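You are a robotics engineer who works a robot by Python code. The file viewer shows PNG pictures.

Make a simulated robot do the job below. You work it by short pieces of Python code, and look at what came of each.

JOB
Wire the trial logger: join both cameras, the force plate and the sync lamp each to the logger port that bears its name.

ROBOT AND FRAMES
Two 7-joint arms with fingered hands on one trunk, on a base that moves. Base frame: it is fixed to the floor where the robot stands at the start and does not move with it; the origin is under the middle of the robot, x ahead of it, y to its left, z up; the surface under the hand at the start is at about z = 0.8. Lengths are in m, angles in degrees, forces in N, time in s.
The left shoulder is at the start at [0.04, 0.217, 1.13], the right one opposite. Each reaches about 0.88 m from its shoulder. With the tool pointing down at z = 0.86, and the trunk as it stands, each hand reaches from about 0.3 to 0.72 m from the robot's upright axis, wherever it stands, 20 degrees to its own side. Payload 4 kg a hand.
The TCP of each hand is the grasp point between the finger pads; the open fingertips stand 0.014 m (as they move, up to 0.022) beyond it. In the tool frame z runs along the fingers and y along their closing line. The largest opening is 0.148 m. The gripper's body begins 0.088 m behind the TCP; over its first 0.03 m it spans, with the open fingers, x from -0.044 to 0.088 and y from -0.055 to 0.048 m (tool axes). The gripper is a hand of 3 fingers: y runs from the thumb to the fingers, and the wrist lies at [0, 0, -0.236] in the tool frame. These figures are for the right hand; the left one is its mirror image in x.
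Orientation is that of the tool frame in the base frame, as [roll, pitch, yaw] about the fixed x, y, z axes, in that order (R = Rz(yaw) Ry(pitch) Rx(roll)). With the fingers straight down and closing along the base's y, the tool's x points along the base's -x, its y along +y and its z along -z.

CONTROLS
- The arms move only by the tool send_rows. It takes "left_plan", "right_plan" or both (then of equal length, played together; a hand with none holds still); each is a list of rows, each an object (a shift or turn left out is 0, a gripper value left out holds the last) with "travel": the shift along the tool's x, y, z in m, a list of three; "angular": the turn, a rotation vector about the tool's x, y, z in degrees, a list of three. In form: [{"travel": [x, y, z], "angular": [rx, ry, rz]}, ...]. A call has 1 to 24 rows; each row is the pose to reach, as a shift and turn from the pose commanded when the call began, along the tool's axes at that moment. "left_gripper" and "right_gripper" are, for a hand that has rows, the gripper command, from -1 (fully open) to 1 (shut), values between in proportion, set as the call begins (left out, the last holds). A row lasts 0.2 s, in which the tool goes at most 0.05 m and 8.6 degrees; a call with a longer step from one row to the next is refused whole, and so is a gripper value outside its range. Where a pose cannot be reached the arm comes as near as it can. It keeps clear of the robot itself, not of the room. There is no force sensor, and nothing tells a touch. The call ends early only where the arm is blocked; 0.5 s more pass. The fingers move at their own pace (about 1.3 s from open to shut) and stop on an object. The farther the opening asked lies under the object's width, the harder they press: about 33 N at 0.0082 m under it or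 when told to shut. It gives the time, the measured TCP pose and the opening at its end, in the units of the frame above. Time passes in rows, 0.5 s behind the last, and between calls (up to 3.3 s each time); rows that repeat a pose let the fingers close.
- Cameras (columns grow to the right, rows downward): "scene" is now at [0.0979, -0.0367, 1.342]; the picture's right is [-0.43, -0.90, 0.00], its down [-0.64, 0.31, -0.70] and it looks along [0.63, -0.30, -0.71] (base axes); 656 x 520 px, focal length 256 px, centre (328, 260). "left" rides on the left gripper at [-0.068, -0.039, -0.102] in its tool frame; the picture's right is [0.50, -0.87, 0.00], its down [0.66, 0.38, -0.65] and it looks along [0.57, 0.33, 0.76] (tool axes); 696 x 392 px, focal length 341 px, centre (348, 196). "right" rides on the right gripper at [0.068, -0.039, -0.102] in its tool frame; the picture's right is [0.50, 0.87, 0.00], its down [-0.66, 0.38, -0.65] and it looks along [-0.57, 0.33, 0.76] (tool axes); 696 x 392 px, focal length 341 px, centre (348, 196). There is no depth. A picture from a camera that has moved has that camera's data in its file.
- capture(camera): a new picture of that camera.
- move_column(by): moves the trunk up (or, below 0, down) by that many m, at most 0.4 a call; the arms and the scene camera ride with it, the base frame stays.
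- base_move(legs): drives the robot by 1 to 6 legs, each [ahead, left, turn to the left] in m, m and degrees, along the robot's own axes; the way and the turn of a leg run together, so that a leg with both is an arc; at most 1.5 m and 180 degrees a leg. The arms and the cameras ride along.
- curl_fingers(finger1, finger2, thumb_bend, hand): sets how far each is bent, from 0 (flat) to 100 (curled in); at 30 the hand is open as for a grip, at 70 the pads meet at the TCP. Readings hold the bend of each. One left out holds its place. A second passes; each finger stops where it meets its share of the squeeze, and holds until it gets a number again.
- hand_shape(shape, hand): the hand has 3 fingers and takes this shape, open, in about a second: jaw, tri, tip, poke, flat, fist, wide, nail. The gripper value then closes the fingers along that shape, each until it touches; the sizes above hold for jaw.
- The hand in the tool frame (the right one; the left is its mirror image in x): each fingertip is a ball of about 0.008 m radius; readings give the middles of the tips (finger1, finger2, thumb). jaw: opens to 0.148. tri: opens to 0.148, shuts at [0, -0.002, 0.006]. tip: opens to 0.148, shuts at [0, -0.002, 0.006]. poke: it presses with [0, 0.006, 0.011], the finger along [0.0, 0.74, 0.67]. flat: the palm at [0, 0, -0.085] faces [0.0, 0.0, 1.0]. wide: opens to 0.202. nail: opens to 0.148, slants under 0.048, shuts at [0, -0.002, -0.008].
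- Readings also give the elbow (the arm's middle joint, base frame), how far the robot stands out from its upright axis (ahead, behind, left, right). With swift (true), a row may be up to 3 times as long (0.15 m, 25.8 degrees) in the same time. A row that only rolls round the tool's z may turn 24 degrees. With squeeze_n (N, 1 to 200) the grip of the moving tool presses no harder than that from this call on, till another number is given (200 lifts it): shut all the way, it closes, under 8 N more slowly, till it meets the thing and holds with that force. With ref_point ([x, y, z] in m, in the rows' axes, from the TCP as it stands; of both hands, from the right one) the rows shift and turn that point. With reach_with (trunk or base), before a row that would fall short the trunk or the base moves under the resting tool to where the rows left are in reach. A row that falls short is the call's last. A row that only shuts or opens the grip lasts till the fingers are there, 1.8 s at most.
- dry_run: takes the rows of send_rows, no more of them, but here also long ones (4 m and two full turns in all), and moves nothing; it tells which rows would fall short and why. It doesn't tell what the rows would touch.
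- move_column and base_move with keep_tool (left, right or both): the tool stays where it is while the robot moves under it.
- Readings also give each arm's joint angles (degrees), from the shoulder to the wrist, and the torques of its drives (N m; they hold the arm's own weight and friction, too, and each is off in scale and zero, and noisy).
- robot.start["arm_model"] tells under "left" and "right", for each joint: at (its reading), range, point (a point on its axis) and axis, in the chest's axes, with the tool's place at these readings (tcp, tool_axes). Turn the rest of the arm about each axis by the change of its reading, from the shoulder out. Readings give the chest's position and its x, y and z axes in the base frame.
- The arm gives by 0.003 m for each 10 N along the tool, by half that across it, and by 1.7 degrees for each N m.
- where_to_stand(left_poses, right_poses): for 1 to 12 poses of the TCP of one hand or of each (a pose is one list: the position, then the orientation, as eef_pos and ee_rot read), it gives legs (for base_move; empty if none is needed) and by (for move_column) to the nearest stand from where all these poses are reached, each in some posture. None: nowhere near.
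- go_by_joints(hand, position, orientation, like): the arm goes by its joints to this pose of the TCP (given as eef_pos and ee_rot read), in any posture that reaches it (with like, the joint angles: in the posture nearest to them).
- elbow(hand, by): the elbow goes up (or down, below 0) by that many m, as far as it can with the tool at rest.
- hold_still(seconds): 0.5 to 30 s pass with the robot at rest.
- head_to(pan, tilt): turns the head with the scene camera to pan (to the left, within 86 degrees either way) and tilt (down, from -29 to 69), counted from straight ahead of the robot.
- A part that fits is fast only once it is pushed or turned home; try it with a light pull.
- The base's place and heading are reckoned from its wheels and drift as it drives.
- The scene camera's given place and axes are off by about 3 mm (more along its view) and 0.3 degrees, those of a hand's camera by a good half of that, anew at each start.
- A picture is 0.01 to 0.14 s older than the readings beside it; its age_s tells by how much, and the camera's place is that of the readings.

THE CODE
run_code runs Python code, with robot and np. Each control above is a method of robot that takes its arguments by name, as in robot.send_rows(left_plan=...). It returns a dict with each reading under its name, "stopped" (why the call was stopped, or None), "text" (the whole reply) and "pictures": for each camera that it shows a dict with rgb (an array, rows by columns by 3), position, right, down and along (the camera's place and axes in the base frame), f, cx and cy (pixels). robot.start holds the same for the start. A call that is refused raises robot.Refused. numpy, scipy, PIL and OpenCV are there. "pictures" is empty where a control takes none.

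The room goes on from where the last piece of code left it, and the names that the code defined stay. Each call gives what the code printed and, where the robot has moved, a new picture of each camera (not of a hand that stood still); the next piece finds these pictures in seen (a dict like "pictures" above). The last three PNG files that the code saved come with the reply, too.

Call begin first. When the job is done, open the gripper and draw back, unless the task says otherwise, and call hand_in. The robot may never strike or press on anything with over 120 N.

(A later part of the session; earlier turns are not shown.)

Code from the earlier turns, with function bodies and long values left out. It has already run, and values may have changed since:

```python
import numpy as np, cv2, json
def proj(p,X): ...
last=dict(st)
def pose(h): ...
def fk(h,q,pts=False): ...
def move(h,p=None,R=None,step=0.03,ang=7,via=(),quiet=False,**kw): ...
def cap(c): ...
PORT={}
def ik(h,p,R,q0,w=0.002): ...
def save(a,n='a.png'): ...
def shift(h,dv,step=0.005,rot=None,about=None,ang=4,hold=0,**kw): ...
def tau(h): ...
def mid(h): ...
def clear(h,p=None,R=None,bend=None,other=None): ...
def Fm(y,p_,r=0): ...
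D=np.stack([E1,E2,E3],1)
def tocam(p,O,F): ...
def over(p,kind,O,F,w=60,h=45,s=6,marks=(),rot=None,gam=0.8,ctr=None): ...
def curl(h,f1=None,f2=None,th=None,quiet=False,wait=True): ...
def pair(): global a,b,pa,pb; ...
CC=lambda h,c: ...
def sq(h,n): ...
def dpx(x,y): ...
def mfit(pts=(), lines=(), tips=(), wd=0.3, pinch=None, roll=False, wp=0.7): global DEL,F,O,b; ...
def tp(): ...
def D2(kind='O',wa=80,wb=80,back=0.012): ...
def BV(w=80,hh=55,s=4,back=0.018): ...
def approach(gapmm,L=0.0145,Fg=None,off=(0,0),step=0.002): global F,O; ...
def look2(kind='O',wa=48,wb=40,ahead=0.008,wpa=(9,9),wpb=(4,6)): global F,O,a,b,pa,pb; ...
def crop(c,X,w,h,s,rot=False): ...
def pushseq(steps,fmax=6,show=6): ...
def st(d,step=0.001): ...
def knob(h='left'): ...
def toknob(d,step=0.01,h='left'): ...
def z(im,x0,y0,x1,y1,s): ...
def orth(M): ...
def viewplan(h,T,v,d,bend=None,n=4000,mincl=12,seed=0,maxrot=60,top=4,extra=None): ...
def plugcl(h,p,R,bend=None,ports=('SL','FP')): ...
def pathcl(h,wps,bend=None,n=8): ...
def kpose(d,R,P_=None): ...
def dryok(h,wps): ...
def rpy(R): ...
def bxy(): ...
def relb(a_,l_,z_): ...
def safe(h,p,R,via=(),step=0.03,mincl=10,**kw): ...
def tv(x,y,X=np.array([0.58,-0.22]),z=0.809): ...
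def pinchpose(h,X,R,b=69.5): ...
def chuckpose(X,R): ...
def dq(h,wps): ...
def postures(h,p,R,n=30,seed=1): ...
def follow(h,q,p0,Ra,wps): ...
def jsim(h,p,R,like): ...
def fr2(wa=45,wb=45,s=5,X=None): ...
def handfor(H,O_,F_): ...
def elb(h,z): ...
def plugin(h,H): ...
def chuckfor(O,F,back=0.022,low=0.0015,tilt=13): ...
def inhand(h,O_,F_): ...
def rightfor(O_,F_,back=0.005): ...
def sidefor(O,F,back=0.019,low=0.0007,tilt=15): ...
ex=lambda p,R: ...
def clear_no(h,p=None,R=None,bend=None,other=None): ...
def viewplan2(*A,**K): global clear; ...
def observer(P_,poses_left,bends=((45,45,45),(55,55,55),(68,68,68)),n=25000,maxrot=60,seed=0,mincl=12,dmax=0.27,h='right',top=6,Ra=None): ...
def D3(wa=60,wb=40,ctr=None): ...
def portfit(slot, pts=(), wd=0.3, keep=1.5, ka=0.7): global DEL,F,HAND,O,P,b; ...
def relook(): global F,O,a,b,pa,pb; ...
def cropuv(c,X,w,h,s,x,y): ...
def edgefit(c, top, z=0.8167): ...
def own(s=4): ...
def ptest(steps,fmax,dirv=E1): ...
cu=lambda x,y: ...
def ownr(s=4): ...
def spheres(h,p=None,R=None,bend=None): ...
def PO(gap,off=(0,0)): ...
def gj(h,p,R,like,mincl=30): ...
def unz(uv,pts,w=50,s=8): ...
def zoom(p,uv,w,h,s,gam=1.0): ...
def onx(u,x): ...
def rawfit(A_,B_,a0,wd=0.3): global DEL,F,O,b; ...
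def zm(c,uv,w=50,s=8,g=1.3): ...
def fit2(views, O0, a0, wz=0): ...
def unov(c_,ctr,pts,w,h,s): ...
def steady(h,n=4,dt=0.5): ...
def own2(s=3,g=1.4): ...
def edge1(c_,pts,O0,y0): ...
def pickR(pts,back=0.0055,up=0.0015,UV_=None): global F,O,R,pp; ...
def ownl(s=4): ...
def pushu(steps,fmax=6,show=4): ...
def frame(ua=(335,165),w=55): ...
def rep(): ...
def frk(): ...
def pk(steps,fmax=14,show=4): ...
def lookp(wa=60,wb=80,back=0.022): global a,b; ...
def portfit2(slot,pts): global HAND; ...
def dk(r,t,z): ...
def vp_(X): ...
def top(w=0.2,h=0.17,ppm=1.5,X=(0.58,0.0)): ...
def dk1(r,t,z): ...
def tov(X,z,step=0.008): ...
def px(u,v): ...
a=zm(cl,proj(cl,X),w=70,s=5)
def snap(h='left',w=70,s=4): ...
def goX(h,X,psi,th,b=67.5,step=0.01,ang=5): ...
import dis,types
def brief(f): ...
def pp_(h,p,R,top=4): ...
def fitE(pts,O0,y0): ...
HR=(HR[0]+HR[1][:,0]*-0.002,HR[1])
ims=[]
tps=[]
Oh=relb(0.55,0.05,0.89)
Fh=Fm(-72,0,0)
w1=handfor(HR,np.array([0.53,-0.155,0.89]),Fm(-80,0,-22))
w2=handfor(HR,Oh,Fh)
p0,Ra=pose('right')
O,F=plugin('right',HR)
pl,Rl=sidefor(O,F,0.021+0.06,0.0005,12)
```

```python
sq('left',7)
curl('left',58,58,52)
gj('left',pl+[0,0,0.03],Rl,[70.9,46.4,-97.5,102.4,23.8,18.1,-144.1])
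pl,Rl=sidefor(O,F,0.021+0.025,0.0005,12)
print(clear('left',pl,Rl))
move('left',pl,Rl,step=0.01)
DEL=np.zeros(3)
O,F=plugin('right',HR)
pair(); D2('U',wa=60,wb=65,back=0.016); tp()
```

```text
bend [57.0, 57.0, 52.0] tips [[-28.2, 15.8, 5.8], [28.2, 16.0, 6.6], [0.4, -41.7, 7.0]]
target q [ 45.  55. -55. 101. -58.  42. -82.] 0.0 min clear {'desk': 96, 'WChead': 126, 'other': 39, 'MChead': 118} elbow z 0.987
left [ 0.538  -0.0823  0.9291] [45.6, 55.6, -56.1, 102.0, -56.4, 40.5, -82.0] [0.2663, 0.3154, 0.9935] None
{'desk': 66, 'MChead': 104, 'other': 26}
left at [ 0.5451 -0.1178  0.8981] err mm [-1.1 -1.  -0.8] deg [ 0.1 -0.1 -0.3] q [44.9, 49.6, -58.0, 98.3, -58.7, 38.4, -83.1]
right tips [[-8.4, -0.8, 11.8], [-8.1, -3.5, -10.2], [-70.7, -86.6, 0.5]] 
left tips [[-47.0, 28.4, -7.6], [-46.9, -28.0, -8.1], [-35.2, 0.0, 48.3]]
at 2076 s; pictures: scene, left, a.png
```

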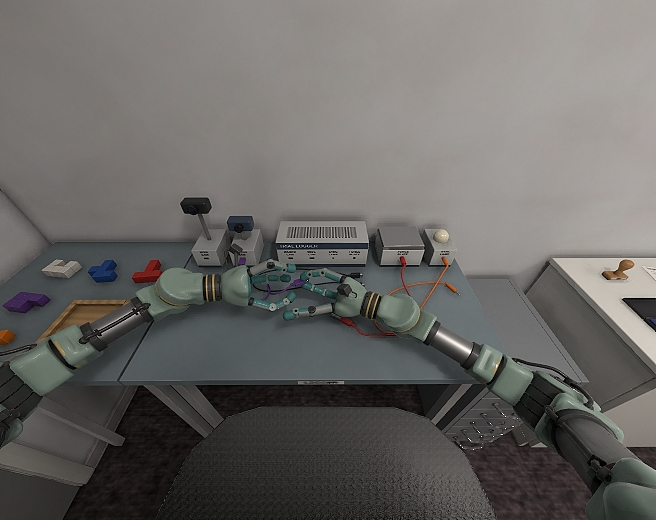

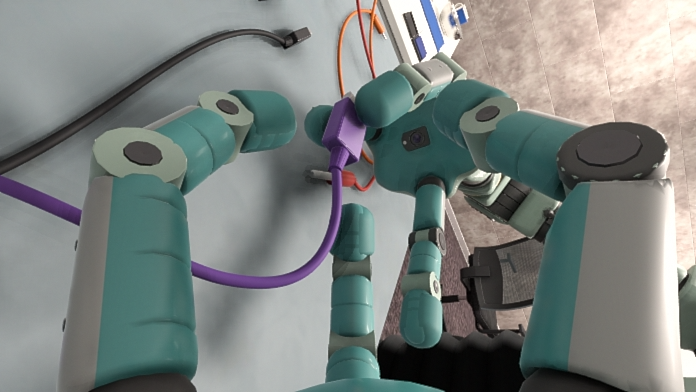

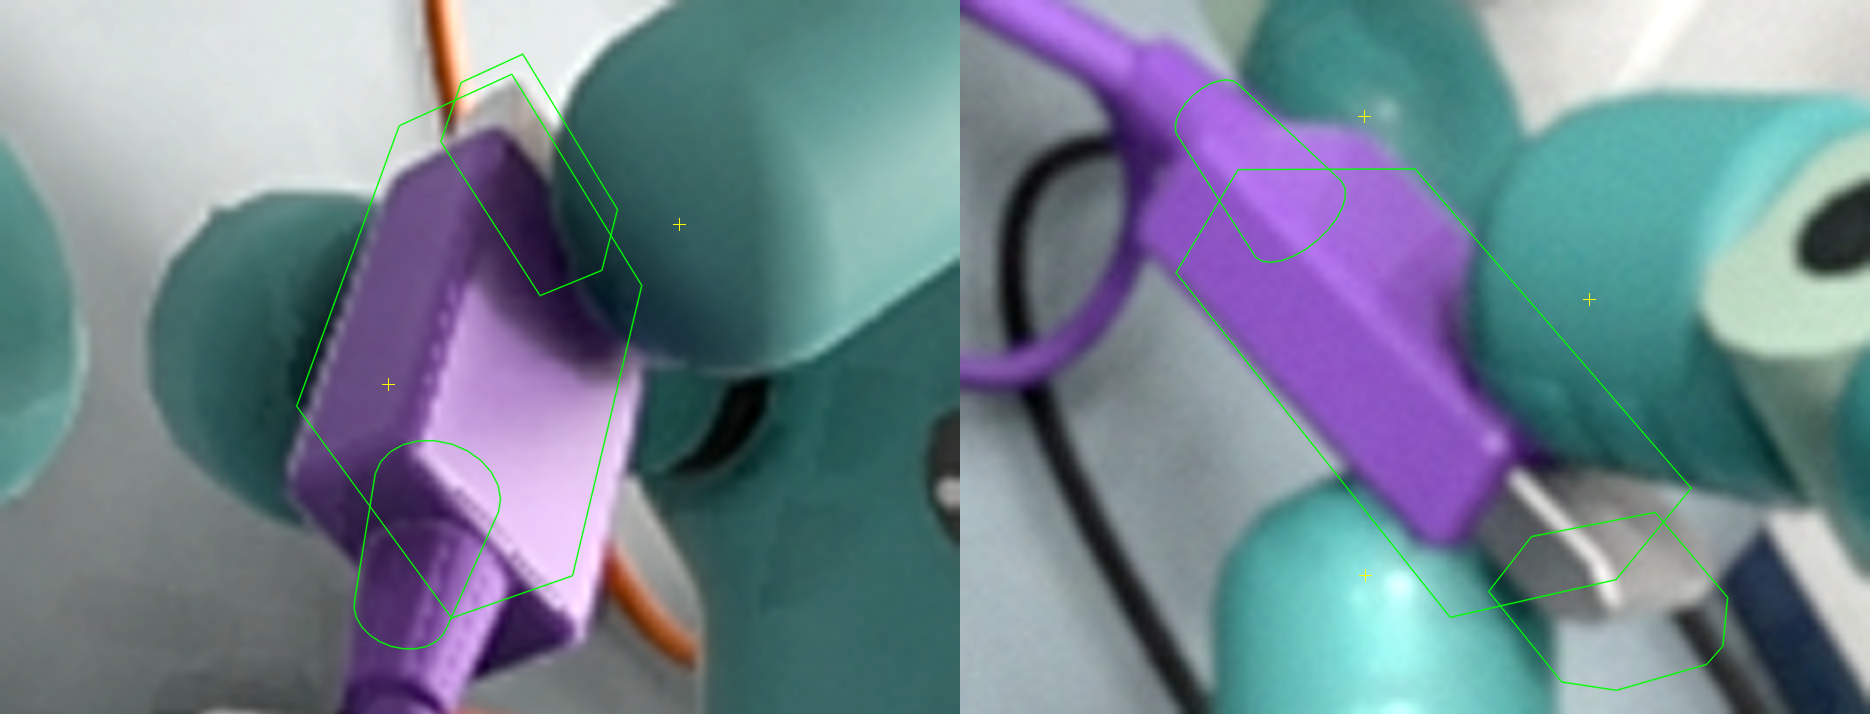

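```python
def briefc(code):
    f=types.FunctionType(code,globals(),closure=tuple(types.CellType() for _ in code.co_freevars)); brief(f)
for c in mfit.__code__.co_consts:
    if isinstance(c,types.CodeType): briefc(c)
mfit(pts=[(395,185,(-0.3,7.7,-3.7)),(497,128,(-0.3,7.7,3.7)),(288,483,(-27.7,7.7,-3.7)),(415,450,(-27.7,7.7,3.7)),(580,632,(-27.7,-7.7,3.7)),
 (1440,547,(-0.3,-7.7,-3.7)),(1498,445,(-0.3,-7.7,3.7)),(1138,222,(-27.7,-7.7,-3.7)),(1358,128,(-27.7,7.7,3.7))],roll=True)
D2('U',wa=60,wb=65,back=0.016)
```

```text
res (x)
  copy_free_
  x None 3 binary_sli 0.001 * ->d O x 3 6 binary_sli 0.001 * + ->O_ Fm x 6 9 binary_sli (0) ->F_ a shifted b d (2) ('a', 'b') build_cons ->cs build_list ->r
  pts get_iter for_iter ->t
  dpx t None 2 binary_sli (0) unpack_seq ->('c', 'u') np .array np .ndim t 2 [] (1) to_bool pop_jump_i t 2 [] jump_forwa t 2 [] 0 0 build_list (1) 0.001 * ->('X', 'r') .append len t (1) 3 > pop_jump_i t 3 [] jump_forwa 1 proj ('cs', 'c') [] ('O_', 'F_') X @ + (2) u - * (1) jump_backw
  end_for
  lines get_iter for_iter ->t
  dpx t None 2 binary_sli (0) unpack_seq ->('c', 'u') r .append ld ('cs', 'c') [] ('O_', 'F_') np .r_ 0 t 2 [] build_tupl [] @ 0.001 * + F_ None None build_slic 0 build_tupl [] u (4) build_list (1) jump_backw
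  end_for
  T get_iter for_iter unpack_seq ->('c', 'u') ->('S', 'w') r .append w proj ('cs', 'c') [] ('S', 'c') 'a' == pop_jump_i d jump_forwa 0 + (2) u - * (1) jump_backw end_for
  pinch to_bool pop_jump_i r .append wp 1000.0 * pinch 'right' == pop_jump_i TR None 2 binary_sli .mean 0 (1) d + jump_forwa TL None 2 binary_sli .mean 0 (1) O_ - * F_ None None build_slic 1 build_tupl [] @ build_list (1)
  r .append x None 3 binary_sli wd * (1) r .append x 6 9 binary_sli a0 - 0.02 0.02 roll to_bool pop_jump_i 0.02 jump_forwa 3 build_list * (1)
  np .concatenate r (1) return_val
Traceback (most recent call last):
  File "code457", line 5, in <module>
    mfit(pts=[(395,185,(-0.3,7.7,-3.7)),(497,128,(-0.3,7.7,3.7)),(288,483,(-27.7,7.7,-3.7)),(415,450,(-27.7,7.7,3.7)),(580,632,(-27.7,-7.7,3.7)),
    ~~~~^^^^^^^^^^^^^^^^^^^^^^^^^^^^^^^^^^^^^^^^^^^^^^^^^^^^^^^^^^^^^^^^^^^^^^^^^^^^^^^^^^^^^^^^^^^^^^^^^^^^^^^^^^^^^^^^^^^^^^^^^^^^^^^^^^^^^^^^^
  File "code133", line 28, in mfit
    s=least_squares(res,np.r_[np.zeros(6),a0]);x=s.x;print('d',np.round(x[:3],1),'dO',np.round(x[3:6],1),'ypr',np.round(x[6:],1),'res',np.round(s.fun[:-6],1))
  File "code133", line 21, in res
    c,u=dpx(*t[:2]);X=np.array(t[2] if np.ndim(t[2]) else [t[2],0,0])*1e-3;r.append((t[3] if len(t)>3 else 1)*(proj(cs[c],O_+F_@X)-u))
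        ~~~^^^^^^^^
  File "code133", line 10, in dpx
    return ('a',px(DU['A'],DU['ctr'],x,y,DU['wa'],DU['sa'])) if x<DU['off'] else ('b',px(DU['B'],DU['ctr'],x-DU['off'],y,DU['wb'],DU['sb']))
                ~~^^^^^^^^^^^^^^^^^^^^^^^^^^^^^^^^^^^^^^^^^
TypeError: px() takes 2 positional arguments but 6 were given
at 2076 s; pictures: none, as the robot has not moved
```

```python
for c_ in over.__code__.co_consts:
    if isinstance(c_,types.CodeType): briefc(c_)
mine=set("t d p R X ax cl im rear front uv pts pts2 q like p1 wps w_ ims tps T v aim off Rp sc r A B L pp n f c k snap goX brief fitE pp_ px yawP ang_ Rn R_ Xn ps ppk l_ w1 w2 pl Rl h psi th".split())
def gl(code):
    s={i.argval for i in dis.get_instructions(code) if i.opname=='LOAD_GLOBAL'}
    for c_ in code.co_consts:
        if isinstance(c_,types.CodeType): s|=gl(c_)
    return s
for n_,f_ in list(globals().items()):
    if isinstance(f_,types.FunctionType) and f_.__code__.co_filename.startswith('code'):
        x=gl(f_.__code__)&mine
        if x: print(n_,f_.__code__.co_filename,x)
```

```text
<lambda> (X)
  copy_free_
  proj p X (2) u w - v h - build_list - s * 0.5 - return_val
<genexpr> (implicit0, /)
  return_gen .0 get_iter for_iter ->x int round x (1) (1) yield_valu jump_backw end_for return_con (3) reraise
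st code172 {'ims'}
dpx code133 {'px'}
f code133 {'px'}
pickR code369 {'pp', 'R'}
rep code392 {'ims'}
briefc code457 {'brief'}
at 2076 s; pictures: none, as the robot has not moved
```

```python
def px(cam,ctr,x,y,w,s):
    c_=proj(cam,ctr); u_,v_=int(round(c_[0])),int(round(c_[1])); h_=int(360/s)
    return np.array([(x+0.5)/s+u_-w,(y+0.5)/s+v_-h_])
mfit(pts=[(395,185,(-0.3,7.7,-3.7)),(497,128,(-0.3,7.7,3.7)),(288,483,(-27.7,7.7,-3.7)),(415,450,(-27.7,7.7,3.7)),(580,632,(-27.7,-7.7,3.7)),
 (1440,547,(-0.3,-7.7,-3.7)),(1498,445,(-0.3,-7.7,3.7)),(1138,222,(-27.7,-7.7,-3.7)),(1358,128,(-27.7,7.7,3.7))],roll=True)
D2('U',wa=60,wb=65,back=0.016)
```

```text
d [-0.3  0.3 -0.9] dO [-1.3  3.9  0.5] ypr [-68.3   1.5  -3.5] res [ 0.2 -0.7  0.   0.   1.4  1.1 -0.7 -0.9 -0.8  0.5 -1.1 -0.4  0.9  0.4  0.3  0.  -0.  -0. ]
right tips [[-4.3, -1.0, 10.4], [-4.9, -2.3, -11.7], [-71.8, -82.3, -3.9]] 
left tips [[-41.3, 31.6, -5.0], [-44.5, -24.6, -8.9], [-29.6, -0.7, 48.6]]
at 2076 s; pictures: a.png
```

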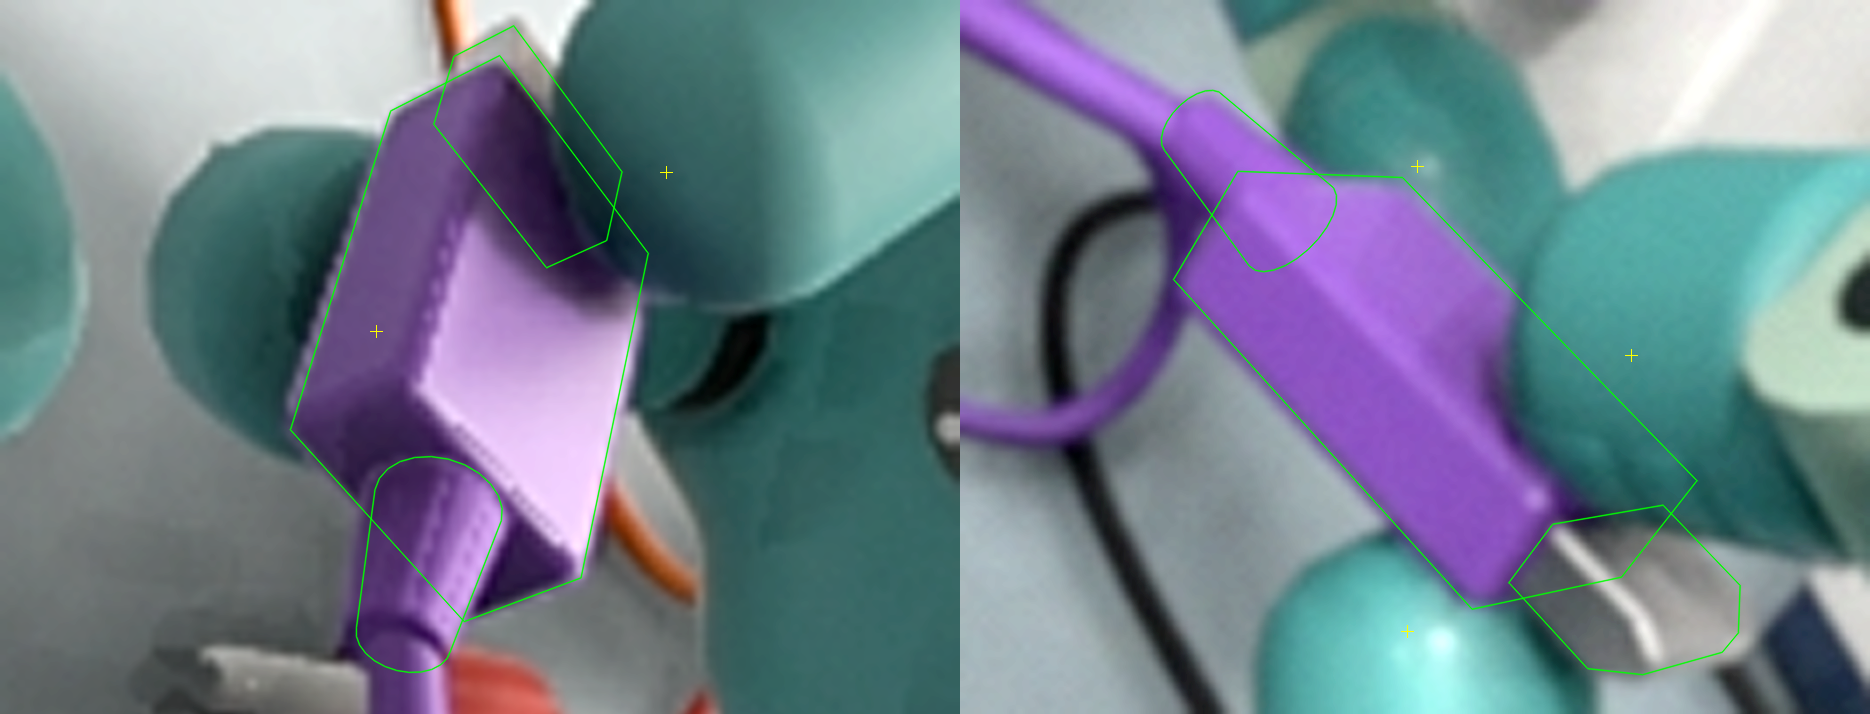

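```python
HR=inhand('right',O,F)
curl('left',61,61,52)
pl,Rl=sidefor(O,F,0.0198,0.0005,12)
print(clear('left',pl,Rl))
t0=tau('left')
move('left',pl,Rl,step=0.004)
curl('left',63,63,52)
O,F=plugin('right',HR)
pair(); D2('U',wa=60,wb=65,back=0.016); tp()
```

```text
bend [61.0, 61.0, 52.0] tips [[-23.2, 11.7, 6.0], [21.4, 12.9, 5.5], [-0.2, -41.4, 6.0]]
{'desk': 66, 'MChead': 105, 'other': 7}
left at [ 0.5495 -0.1368  0.899 ] err mm [0.8 1.9 0.1] deg [-0.1 -0.2 -0.2] q [44.8, 48.0, -59.9, 100.4, -59.3, 30.0, -74.4]
bend [63.0, 63.0, 52.0] tips [[-17.2, 8.9, 5.7], [18.1, 11.1, 5.7], [-0.2, -41.4, 6.0]]
right tips [[-4.4, -1.0, 10.3], [-4.9, -2.3, -11.8], [-71.6, -82.5, -4.0]] 
left tips [[-21.6, 18.7, 0.3], [-22.1, -16.6, -2.0], [-11.0, 1.5, 49.4]]
at 2082 s; pictures: scene, left, a.png
```

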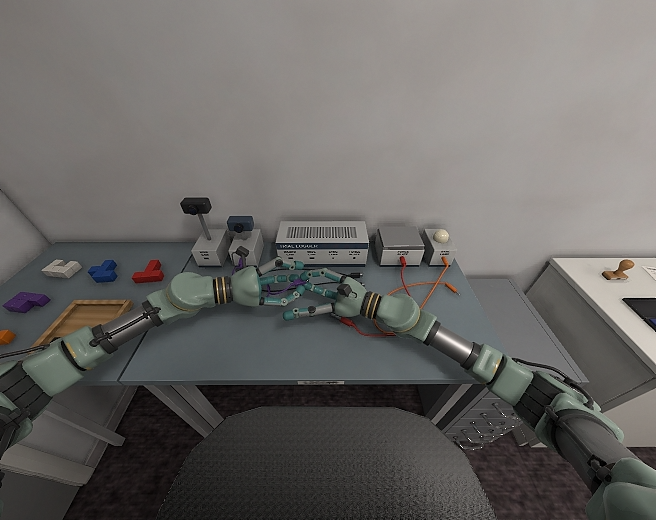

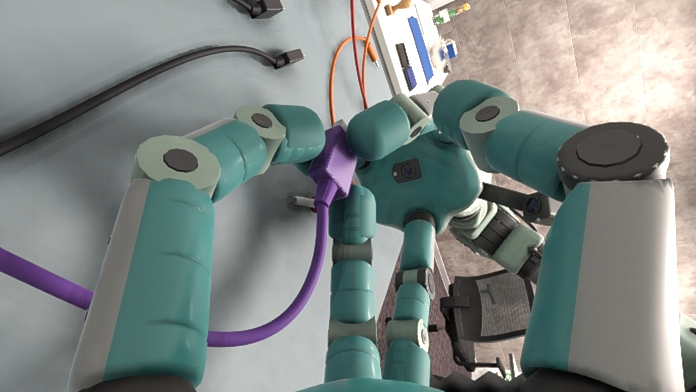

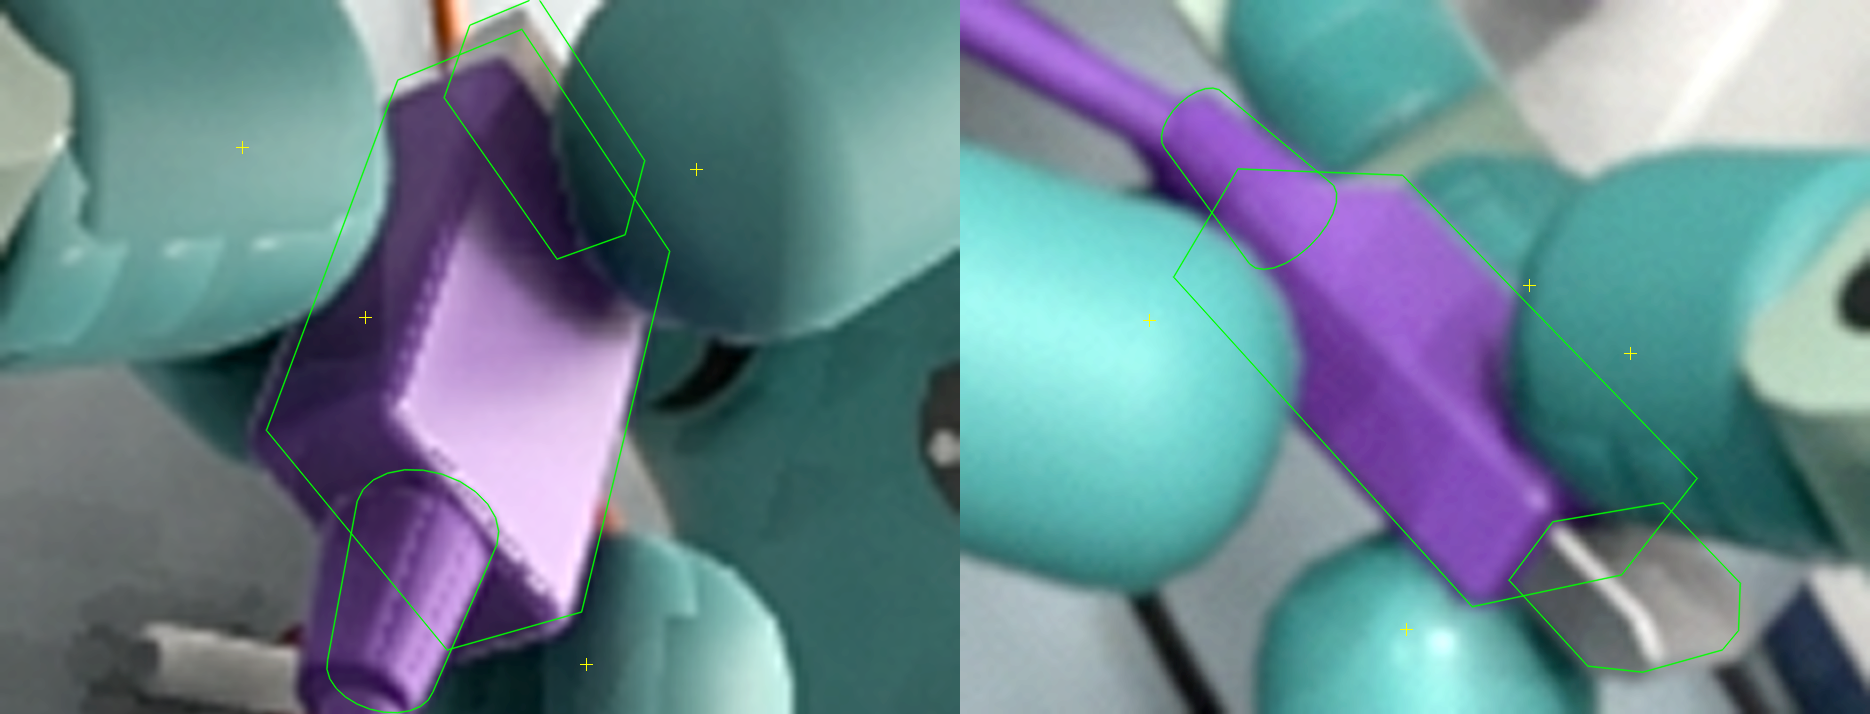

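```python
mfit(pts=[(388,103,(-0.3,7.7,-3.7),0.5),(503,55,(-0.3,7.7,3.7)),(250,437,(-27.7,7.7,-3.7)),(393,408,(-27.7,7.7,3.7)),(570,622,(-27.7,-7.7,3.7)),
 (1478,607,(-0.3,-7.7,-3.7)),(1540,500,(-0.3,-7.7,3.7)),(1398,178,(-27.7,7.7,3.7))],roll=True)
HR=inhand('right',O,F)
m=(mid('left')-O)@F*1000; print(m)
dv=np.array([-19.5,0,-1.2])-m; print(dv)
shift('left',F@dv*1e-3,step=0.002)
tp()
```

```text
d [ 0.3  1.7 -0.6] dO [-0.1  1.4 -0.5] ypr [-68.2   1.1  -3.1] res [ 0.  -0.3  0.1 -0.4  1.4  1.1 -0.3 -0.7 -1.2  0.1 -0.8 -0.9  0.7  0.6  0.1  0.3]
right tips [[-4.6, -0.5, 10.2], [-5.0, -2.0, -11.8], [-72.0, -81.9, -4.0]] 
left tips [[-20.1, 18.4, 0.5], [-20.7, -16.9, -1.6], [-9.8, 1.5, 49.7]]
[-20.4312   0.7752  -0.5622]
[ 0.9312 -0.7752 -0.6378]
right tips [[-4.6, -0.5, 10.3], [-5.0, -2.0, -11.7], [-72.0, -81.9, -3.9]] 
left tips [[-16.8, 17.7, 0.1], [-17.4, -17.6, -2.0], [-6.5, 0.7, 49.3]]
at 2082 s; pictures: scene
```

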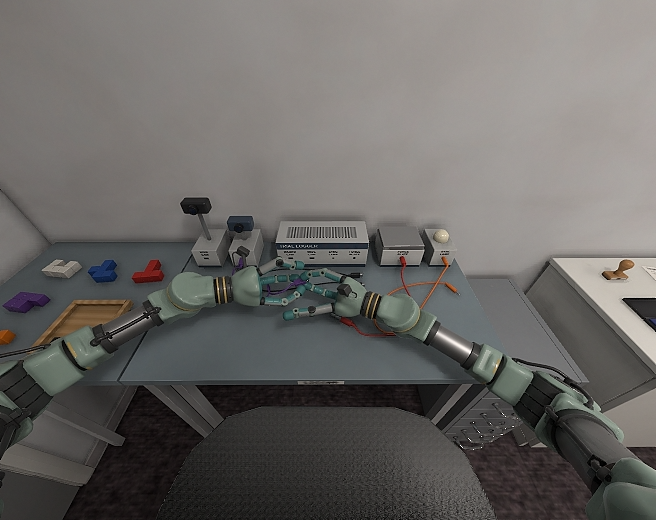

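```python
ims=[]
for n in (64.5,65.5,66.5):
    curl('left',n,n,None); ims.append(fr2())
steady('left',3); steady('right',2)
save(np.hstack(ims),'a.png')
```

```text
bend [64.0, 64.0, 52.0] tips [[-16.1, 8.2, 5.8], [16.8, 10.8, 5.6], [-0.2, -41.4, 6.0]]
bend [65.0, 65.0, 52.0] tips [[-15.0, 8.7, 5.0], [15.4, 9.2, 5.1], [-0.2, -41.4, 6.0]]
bend [65.0, 64.0, 52.0] tips [[-13.3, 9.3, 6.7], [16.1, 8.8, 6.9], [-0.2, -41.4, 6.0]]
left tips [[-13.3, 9.3, 6.7], [16.1, 8.8, 6.9], [-0.2, -41.4, 6.0]] swing [0. 0. 0.]
right tips [[11.7, 5.9, 8.3], [-10.3, 4.1, 6.5], [0.3, -99.5, -2.9]] swing [0. 0. 0.]
at 2090 s; pictures: scene, a.png
```

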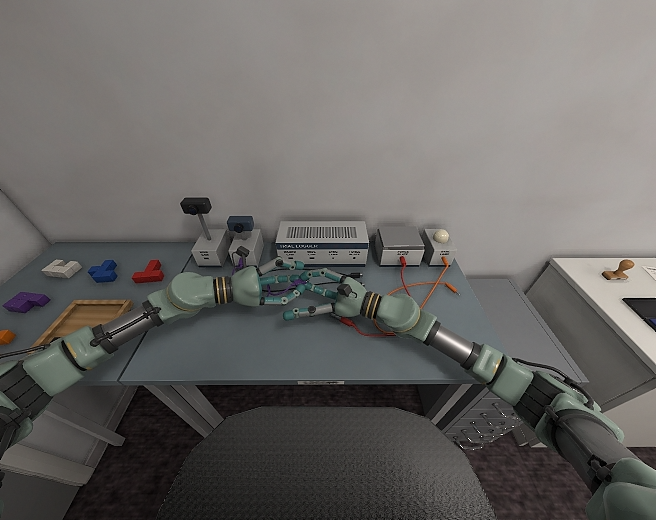

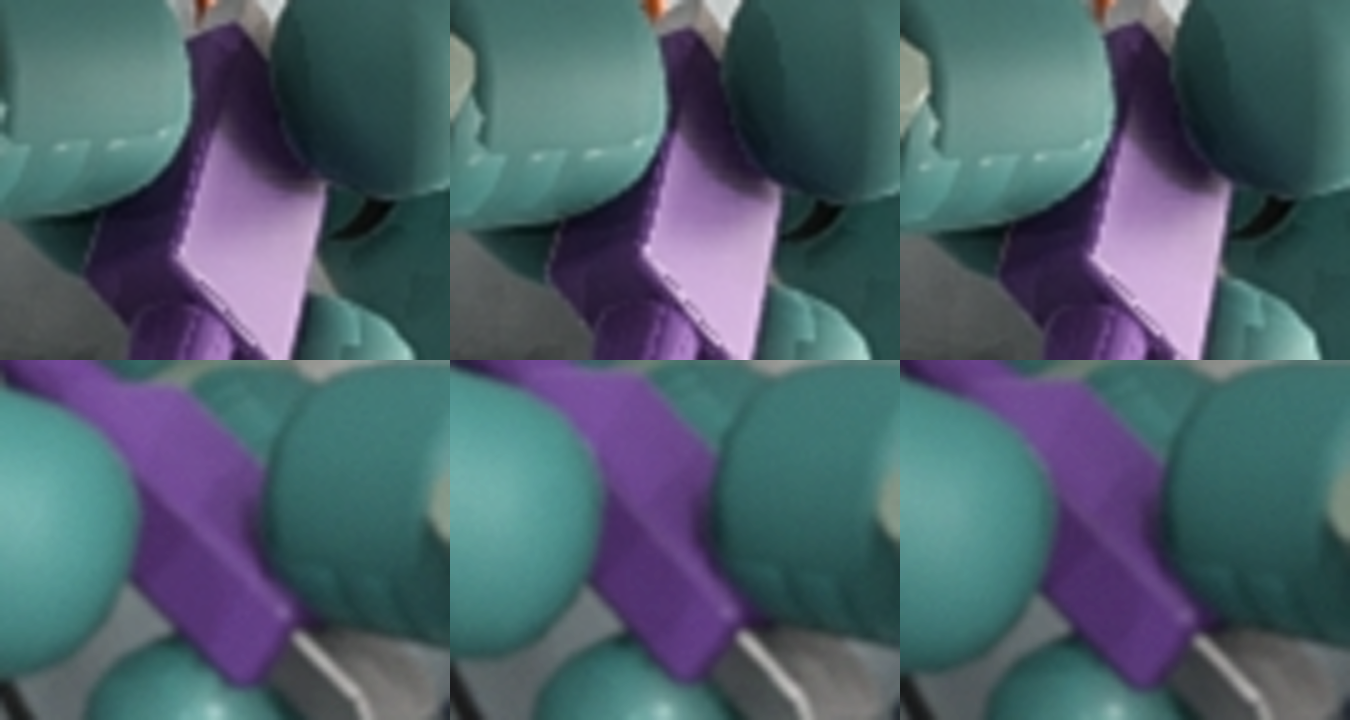

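```python
ims=[]
for n in (66.3,64,60,57):
    curl('right',n,n,None,quiet=True); ims.append(fr2(s=4))
steady('left',2)
save(np.hstack(ims),'b.png')
pair(); D2('U',wa=60,wb=65,back=0.016); tp()
```

```text
left tips [[-13.3, 9.3, 6.7], [16.1, 8.8, 6.9], [-0.2, -41.4, 6.0]] swing [0. 0. 0.]
right tips [[4.9, 5.1, 27.5], [4.3, 8.1, -29.7], [-71.8, -82.0, -3.9]] 
left tips [[-17.6, 14.7, 0.2], [-17.5, -14.7, 0.7], [-8.2, 1.7, 50.0]]
at 2098 s; pictures: scene, right, b.png, a.png
```

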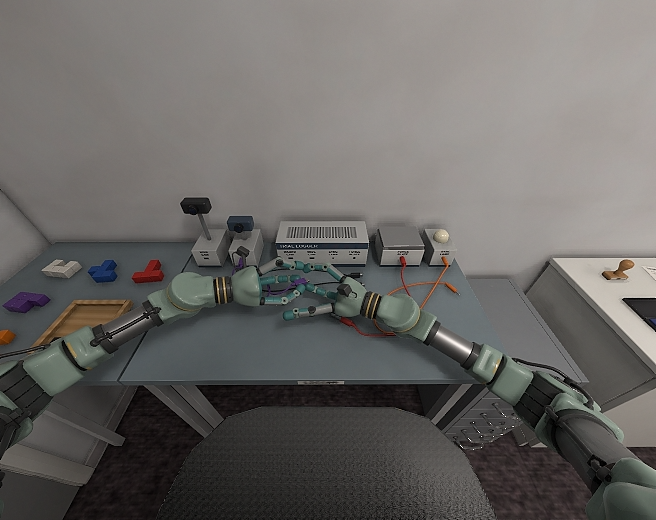

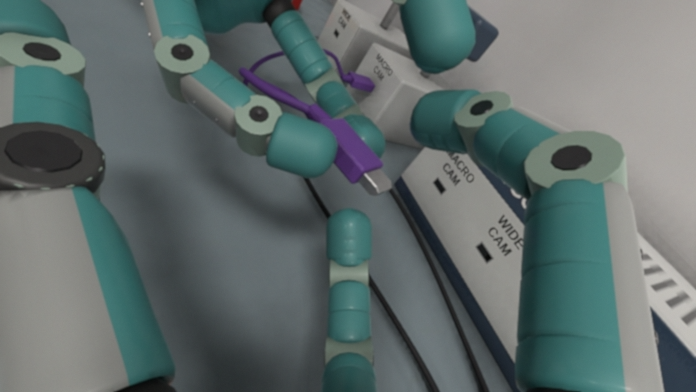

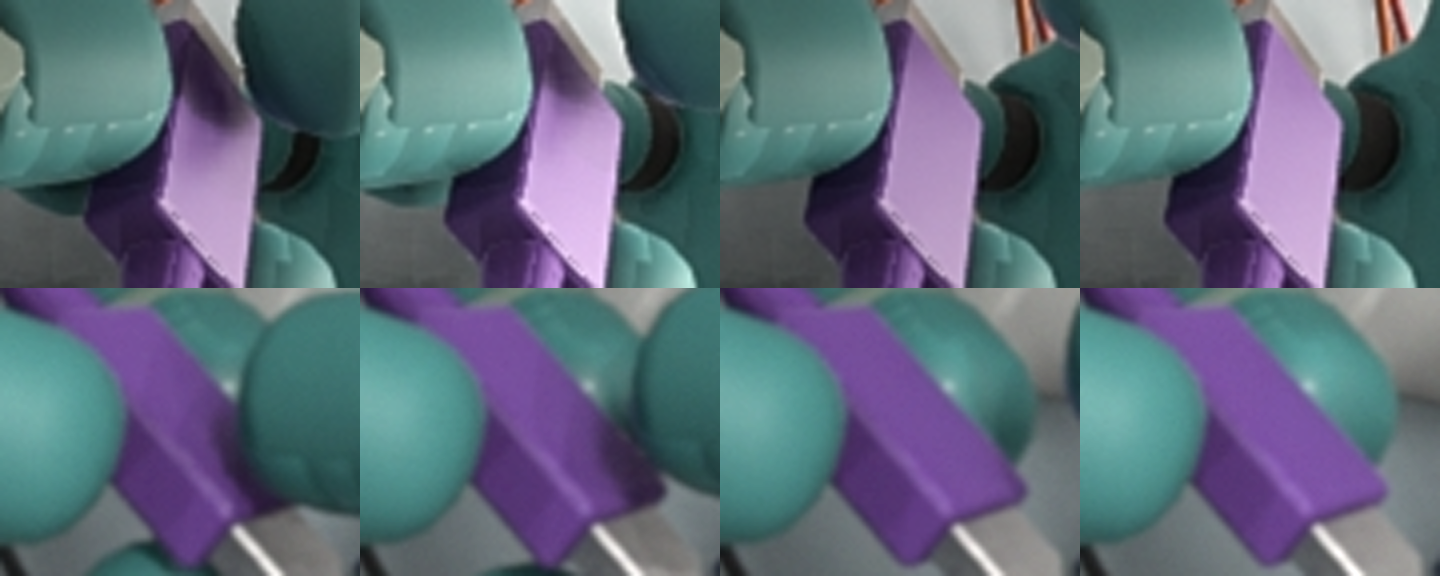

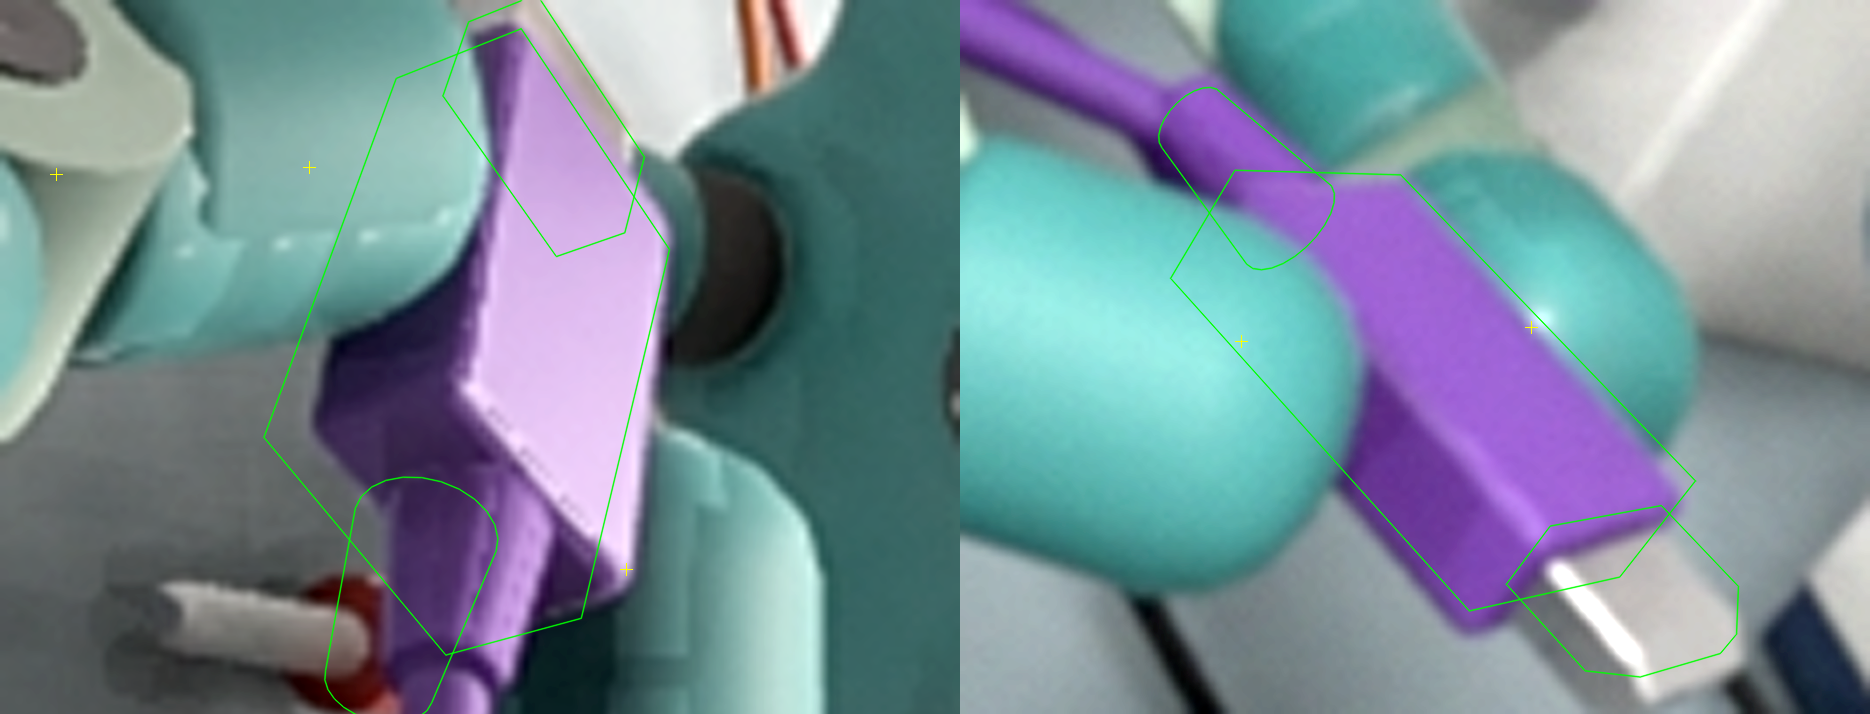

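```python
mfit(pts=[(520,25,(-0.3,7.7,3.7)),(668,222,(-0.3,-7.7,3.7)),(313,422,(-27.7,7.7,-3.7)),(463,388,(-27.7,7.7,3.7)),(625,583,(-27.7,-7.7,3.7)),
 (1468,637,(-0.3,-7.7,-3.7)),(1533,540,(-0.3,-7.7,3.7)),(1678,500,(-0.3,7.7,3.7)),(1395,177,(-27.7,7.7,3.7))],roll=True)
HL=inhand('left',O,F); HAND=tocam(a,O,F)
D2('U',wa=60,wb=65,back=0.016)
print(HL)
shift('right',F[:,0]*0.03,step=0.005)
shift('right',F[:,0]*0.05+np.array([0,0,0.02]),step=0.02)
P=np.array(PORT['L1'])+np.array([-0.003,0.004,-0.0005])
for g in (60,15,0,-4):
    w_=handfor(HL,PO(g),D)
    print(g,[ (t_,clear('left',*w_,bend=(65,65,t_))) for t_ in (52,58,62)])
```

```text
d [ 1.3 -0.1  1. ] dO [ 0.7 -1.2  0.1] ypr [-65.6  -2.6  -2.1] res [ 0.4 -0.6 -0.6  0.5  1.4  0.7 -0.7 -1.1 -0.5  0.6 -0.6 -0.8  1.   0.3  0.   0.3 -0.5  0.2]
right tips [[2.5, 6.3, 28.6], [5.6, 8.2, -28.6], [-76.3, -77.6, -6.2]] 
left tips [[-18.2, 15.3, -1.3], [-19.5, -14.1, -0.3], [-12.6, 2.8, 49.2]]
(array([0.001 , 0.0056, 0.0254]), array([[-0.0533, -0.9984,  0.0192],
       [-0.1378, -0.0117, -0.9904],
       [ 0.989 , -0.0554, -0.1369]]))
60 [(52, {'desk': 18, 'L1': 75, 'other': 54}), (58, {'desk': 18, 'L1': 77, 'other': 54}), (62, {'desk': 18, 'L1': 77, 'other': 54})]
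15 [(52, {'desk': 18, 'L1': 30, 'other': 64}), (58, {'desk': 18, 'L1': 32, 'other': 64}), (62, {'desk': 18, 'L1': 32, 'other': 64})]
0 [(52, {'desk': 18, 'L1': 15, 'other': 62}), (58, {'desk': 18, 'L1': 17, 'other': 62}), (62, {'desk': 18, 'L1': 17, 'other': 62})]
-4 [(52, {'desk': 18, 'L1': 11, 'other': 61}), (58, {'desk': 18, 'L1': 13, 'other': 61}), (62, {'desk': 18, 'L1': 13, 'other': 61})]
at 2102 s; pictures: scene, right, a.png
```

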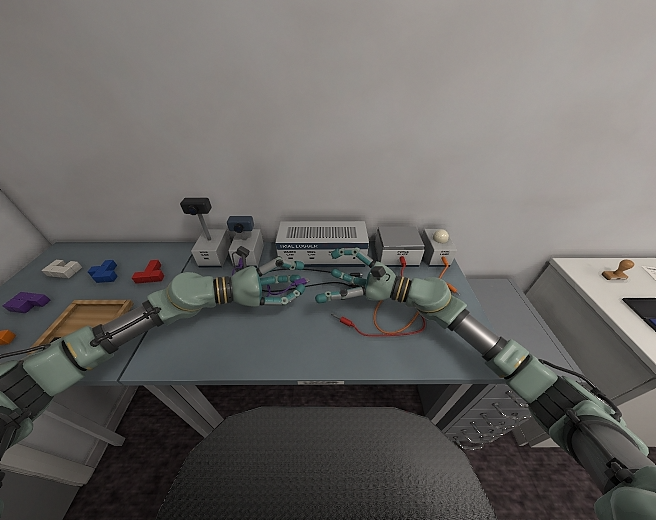

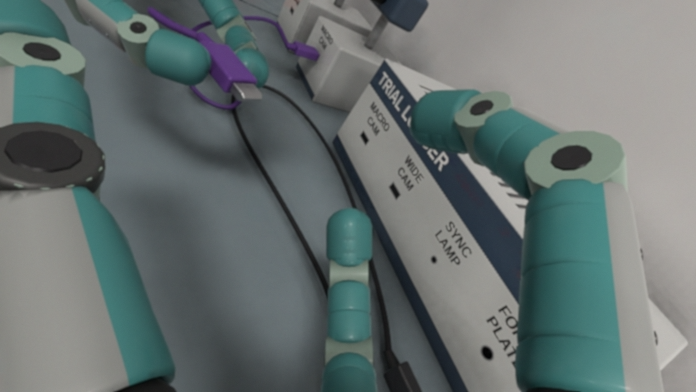

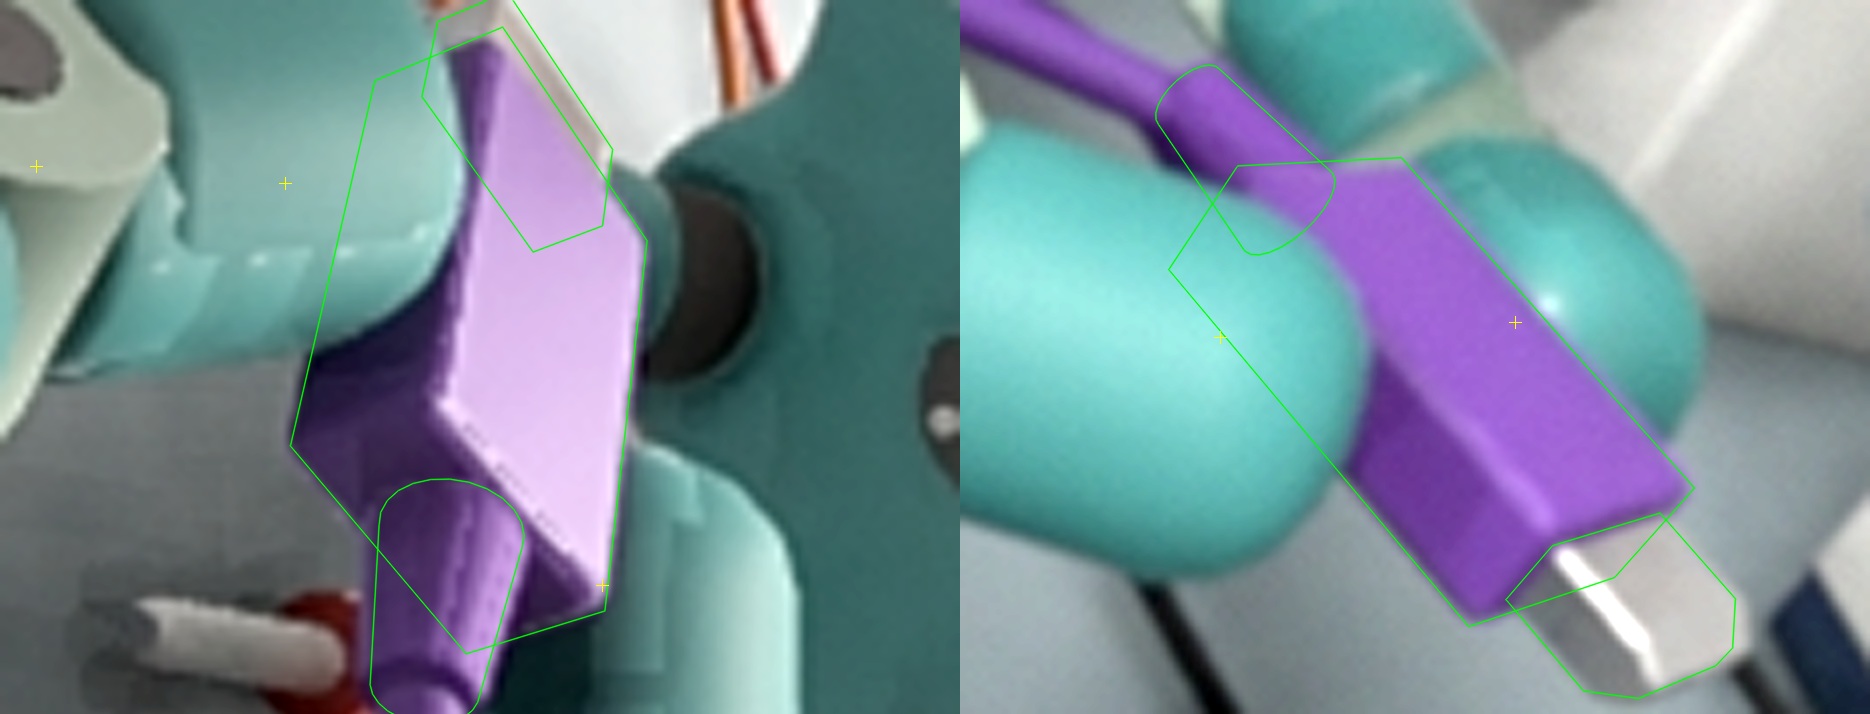

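```python
brief(observer)
wl=[handfor(HL,PO(115,(-25,45)),Fm(-50,0,0)),handfor(HL,PO(85,(-10,30)),Fm(-22,0,0)),handfor(HL,PO(60,(0,12)),D),handfor(HL,PO(15),D)]
print((O-P)@D*1000)
print(dq('left',wl),pathcl('left',wl,bend=(65,65,52)))
print(follow('left',np.array(last['left_joint angles']),*pose('left'),wl), last['left_elbow'])
```

```text
observer (P_, poses_left, bends=((45, 45, 45), (55, 55, 55), (68, 68, 68)), n=25000, maxrot=60, seed=0, mincl=12, dmax=0.27, h='right', top=6, Ra=None)
  np .random .default_rng seed (1) ->rng CAMT h [] unpack_seq ->('c', 'M') orth M (1) ->('M', 'Ra') pop_jump_i pose h (1) 1 [] jump_forwa Ra ->Ra build_list ->('res', 'P_') E1 0.008 * - ->T
  np .vstack poses_left get_iter p R build_list get_iter for_iter unpack_seq ->p ->R spheres 'left' p R (65, 65, 62) (4) list_appen jump_backw end_for ->R ->p (1) ->SL_
  range n (1) get_iter for_iter ->k
  rng .uniform 55 85 (2) ->az rng .uniform 5 40 (2) ->el rng .uniform 0.15 dmax (2) ->d bends k len bends (1) % [] ->bend
  np .cos np .radians el (1) (1) E1 unary_nega np .cos np .radians az (1) (1) * E2 np .sin np .radians az (1) (1) * - * E3 np .sin np .radians el (1) (1) * + ->v T d v * + ->cp
  Rot .from_rotvec rng .normal 3 ('size',) (1) np .radians maxrot (1) * 2 / (1) .as_matrix (0) Ra @ ->R
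  R M @ .T v unary_nega @ ->x
  x 2 [] 0.3 < pop_jump_i jump_backw
  np .array 348 196 build_list (1) 341 x None 2 binary_sli * x 2 [] / + ->u
  70 u 0 [] < pop_jump_i 626 < pop_jump_i jump_forwa jump_forwa 45 u 1 [] < pop_jump_i 345 < pop_jump_i jump_forwa jump_backw
  cp R c @ - ->p spheres h p R bend (4) ->S
  S None None build_slic 2 build_tupl [] S None None build_slic 3 build_tupl [] - .min (0) 0.802 mincl 0.001 * + < pop_jump_i jump_backw
  np .clip S None 36 build_slic None 3 build_slic build_tupl [] cp - v unary_nega @ 0 d (3) ->t np .linalg .norm S None 36 build_slic None 3 build_slic build_tupl [] cp - np .outer t v (2) + 1 ('axis',) (2) 0.012 - np .maximum t 0.03 (2) / ->occ
  occ .min (0) 0.025 d / < pop_jump_i jump_backw
  np .linalg .norm S None None build_slic None None 3 build_slic build_tupl [] SL_ None None None build_slic None 3 build_slic build_tupl [] - 2 ('axis',) (2) S None None build_slic None 3 build_tupl [] - SL_ None None None build_slic 3 build_tupl [] - .min (0) 0.015 < pop_jump_i jump_backw
  clear_no h p R bend (4) ->cl
  min cl .values (0) (1) mincl < pop_jump_i jump_backw
  np .degrees np .linalg .norm Rot .from_matrix R Ra .T @ (1) .as_rotvec (0) (1) (1) ->rot
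  res .append d x 2 [] * 1000 * 0.6 rot * + 1.2 el * + p R bend d az el rot u cl build_tupl (1) jump_backw
  end_for
  res .sort <code> make_funct ('key',) (1)
  res None top binary_sli get_iter for_iter ->r_ print round r_ 0 [] (1) np .round r_ 1 [] 3 (2) r_ 3 [] 'd %.3f az %d el %d rot %d' r_ 4 8 binary_sli % np .round r_ 8 [] (1) r_ 9 [] (6) jump_backw end_for
  res None top binary_sli return_val
  ->R ->p reraise
[-136.7689  -56.4952   48.7207]
ok {'desk': 18, 'MChead': 111, 'other': 51, 'L1': 30}
(array([  10.8959,  -23.    ,   12.5254,   99.8629, -164.    ,   32.8894,  -54.9332]), np.float64(0.332), 0, np.float64(0.78)) [0.287, 0.2813, 0.9637]
at 2102 s; pictures: scene
```

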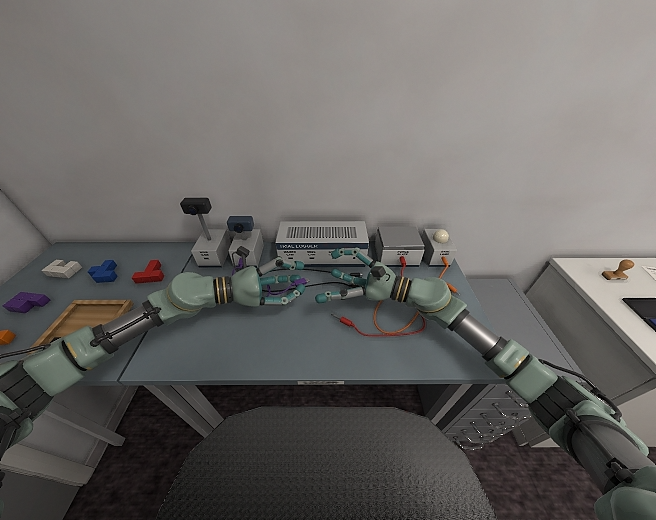

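```python
p0,Ra=pose('left')
q=np.array(last['left_joint angles'],float); print(q)
for seed in ([55,48,-75,100,-30,20,-100],[65,47,-90,100,10,18,-135],[71,46,-97,102,24,18,-144],[60,47,-85,100,100,-18,130]):
    q1,e,m=ik('left',p0,Ra,np.array(seed,float))
    print(np.round(q1),e,m,np.round(fk('left',q1,True)[2][3],3))
    qq=q1;pa_,Ra_=p0,Ra
    for w_ in wl:
        qq,e,m,ez=follow('left',qq,pa_,Ra_,[w_]); pa_,Ra_=w_
        print('     ',np.round(qq),e,m,ez)
```

```text
[ 44.9  47.9 -60.  100.3 -59.4  29.9 -74.3]
[ 42.  46. -55. 100. -66.  33. -71.] 9.568446831272345e-06 44.39079413448184 [0.282 0.274 0.948]
      [ 40.  52. -62. 109. -93.   5. -30.] 0.0 35 0.955
      [   6.    2.   -3.  118. -163.   54.  -36.] 0.0 1 0.78
      [   4.  -23.   10.  110. -164.   36.  -55.] 0.332 0 0.804
      [  11.  -23.   13.  100. -164.   33.  -55.] 0.301 0 0.807
[ 44.  47. -58. 100. -62.  32. -73.] 0.00030376186069643886 44.39121326460281 [0.286 0.277 0.955]
      [ 40.  52. -62. 109. -93.   5. -30.] 0.0 35 0.955
      [   6.    2.   -3.  118. -163.   54.  -36.] 0.0 1 0.78
      [   4.  -23.   10.  110. -164.   36.  -55.] 0.332 0 0.804
      [  11.  -23.   13.  100. -164.   33.  -55.] 0.301 0 0.807
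[ 45.  48. -61. 100. -58.  30. -75.] 0.0004339660398137332 44.39159886849144 [0.289 0.28  0.963]
      [ 40.  52. -62. 109. -93.   5. -30.] 0.0 35 0.955
      [   6.    2.   -3.  118. -163.   54.  -36.] 0.0 1 0.78
      [   4.  -23.   10.  110. -164.   36.  -55.] 0.332 0 0.804
      [  11.  -23.   13.  100. -164.   33.  -55.] 0.301 0 0.807
[ 38.  44. -48. 100. 126. -38. 132.] 6.002059512594611e-05 38.28401404497252 [0.275 0.266 0.931]
      [ 36.  50. -55. 109.  90. -10. 152.] 0.001 20 0.945
      [  6.  -7.   5. 118.  52. -62. 161.] 0.0 11 0.782
      [  4. -22.   3. 113.  13. -41. 168.] 0.0 1 0.789
      [ 11. -22.   6. 103.  13. -37. 164.] 0.0 1 0.807
at 2102 s; pictures: none, as the robot has not moved
```

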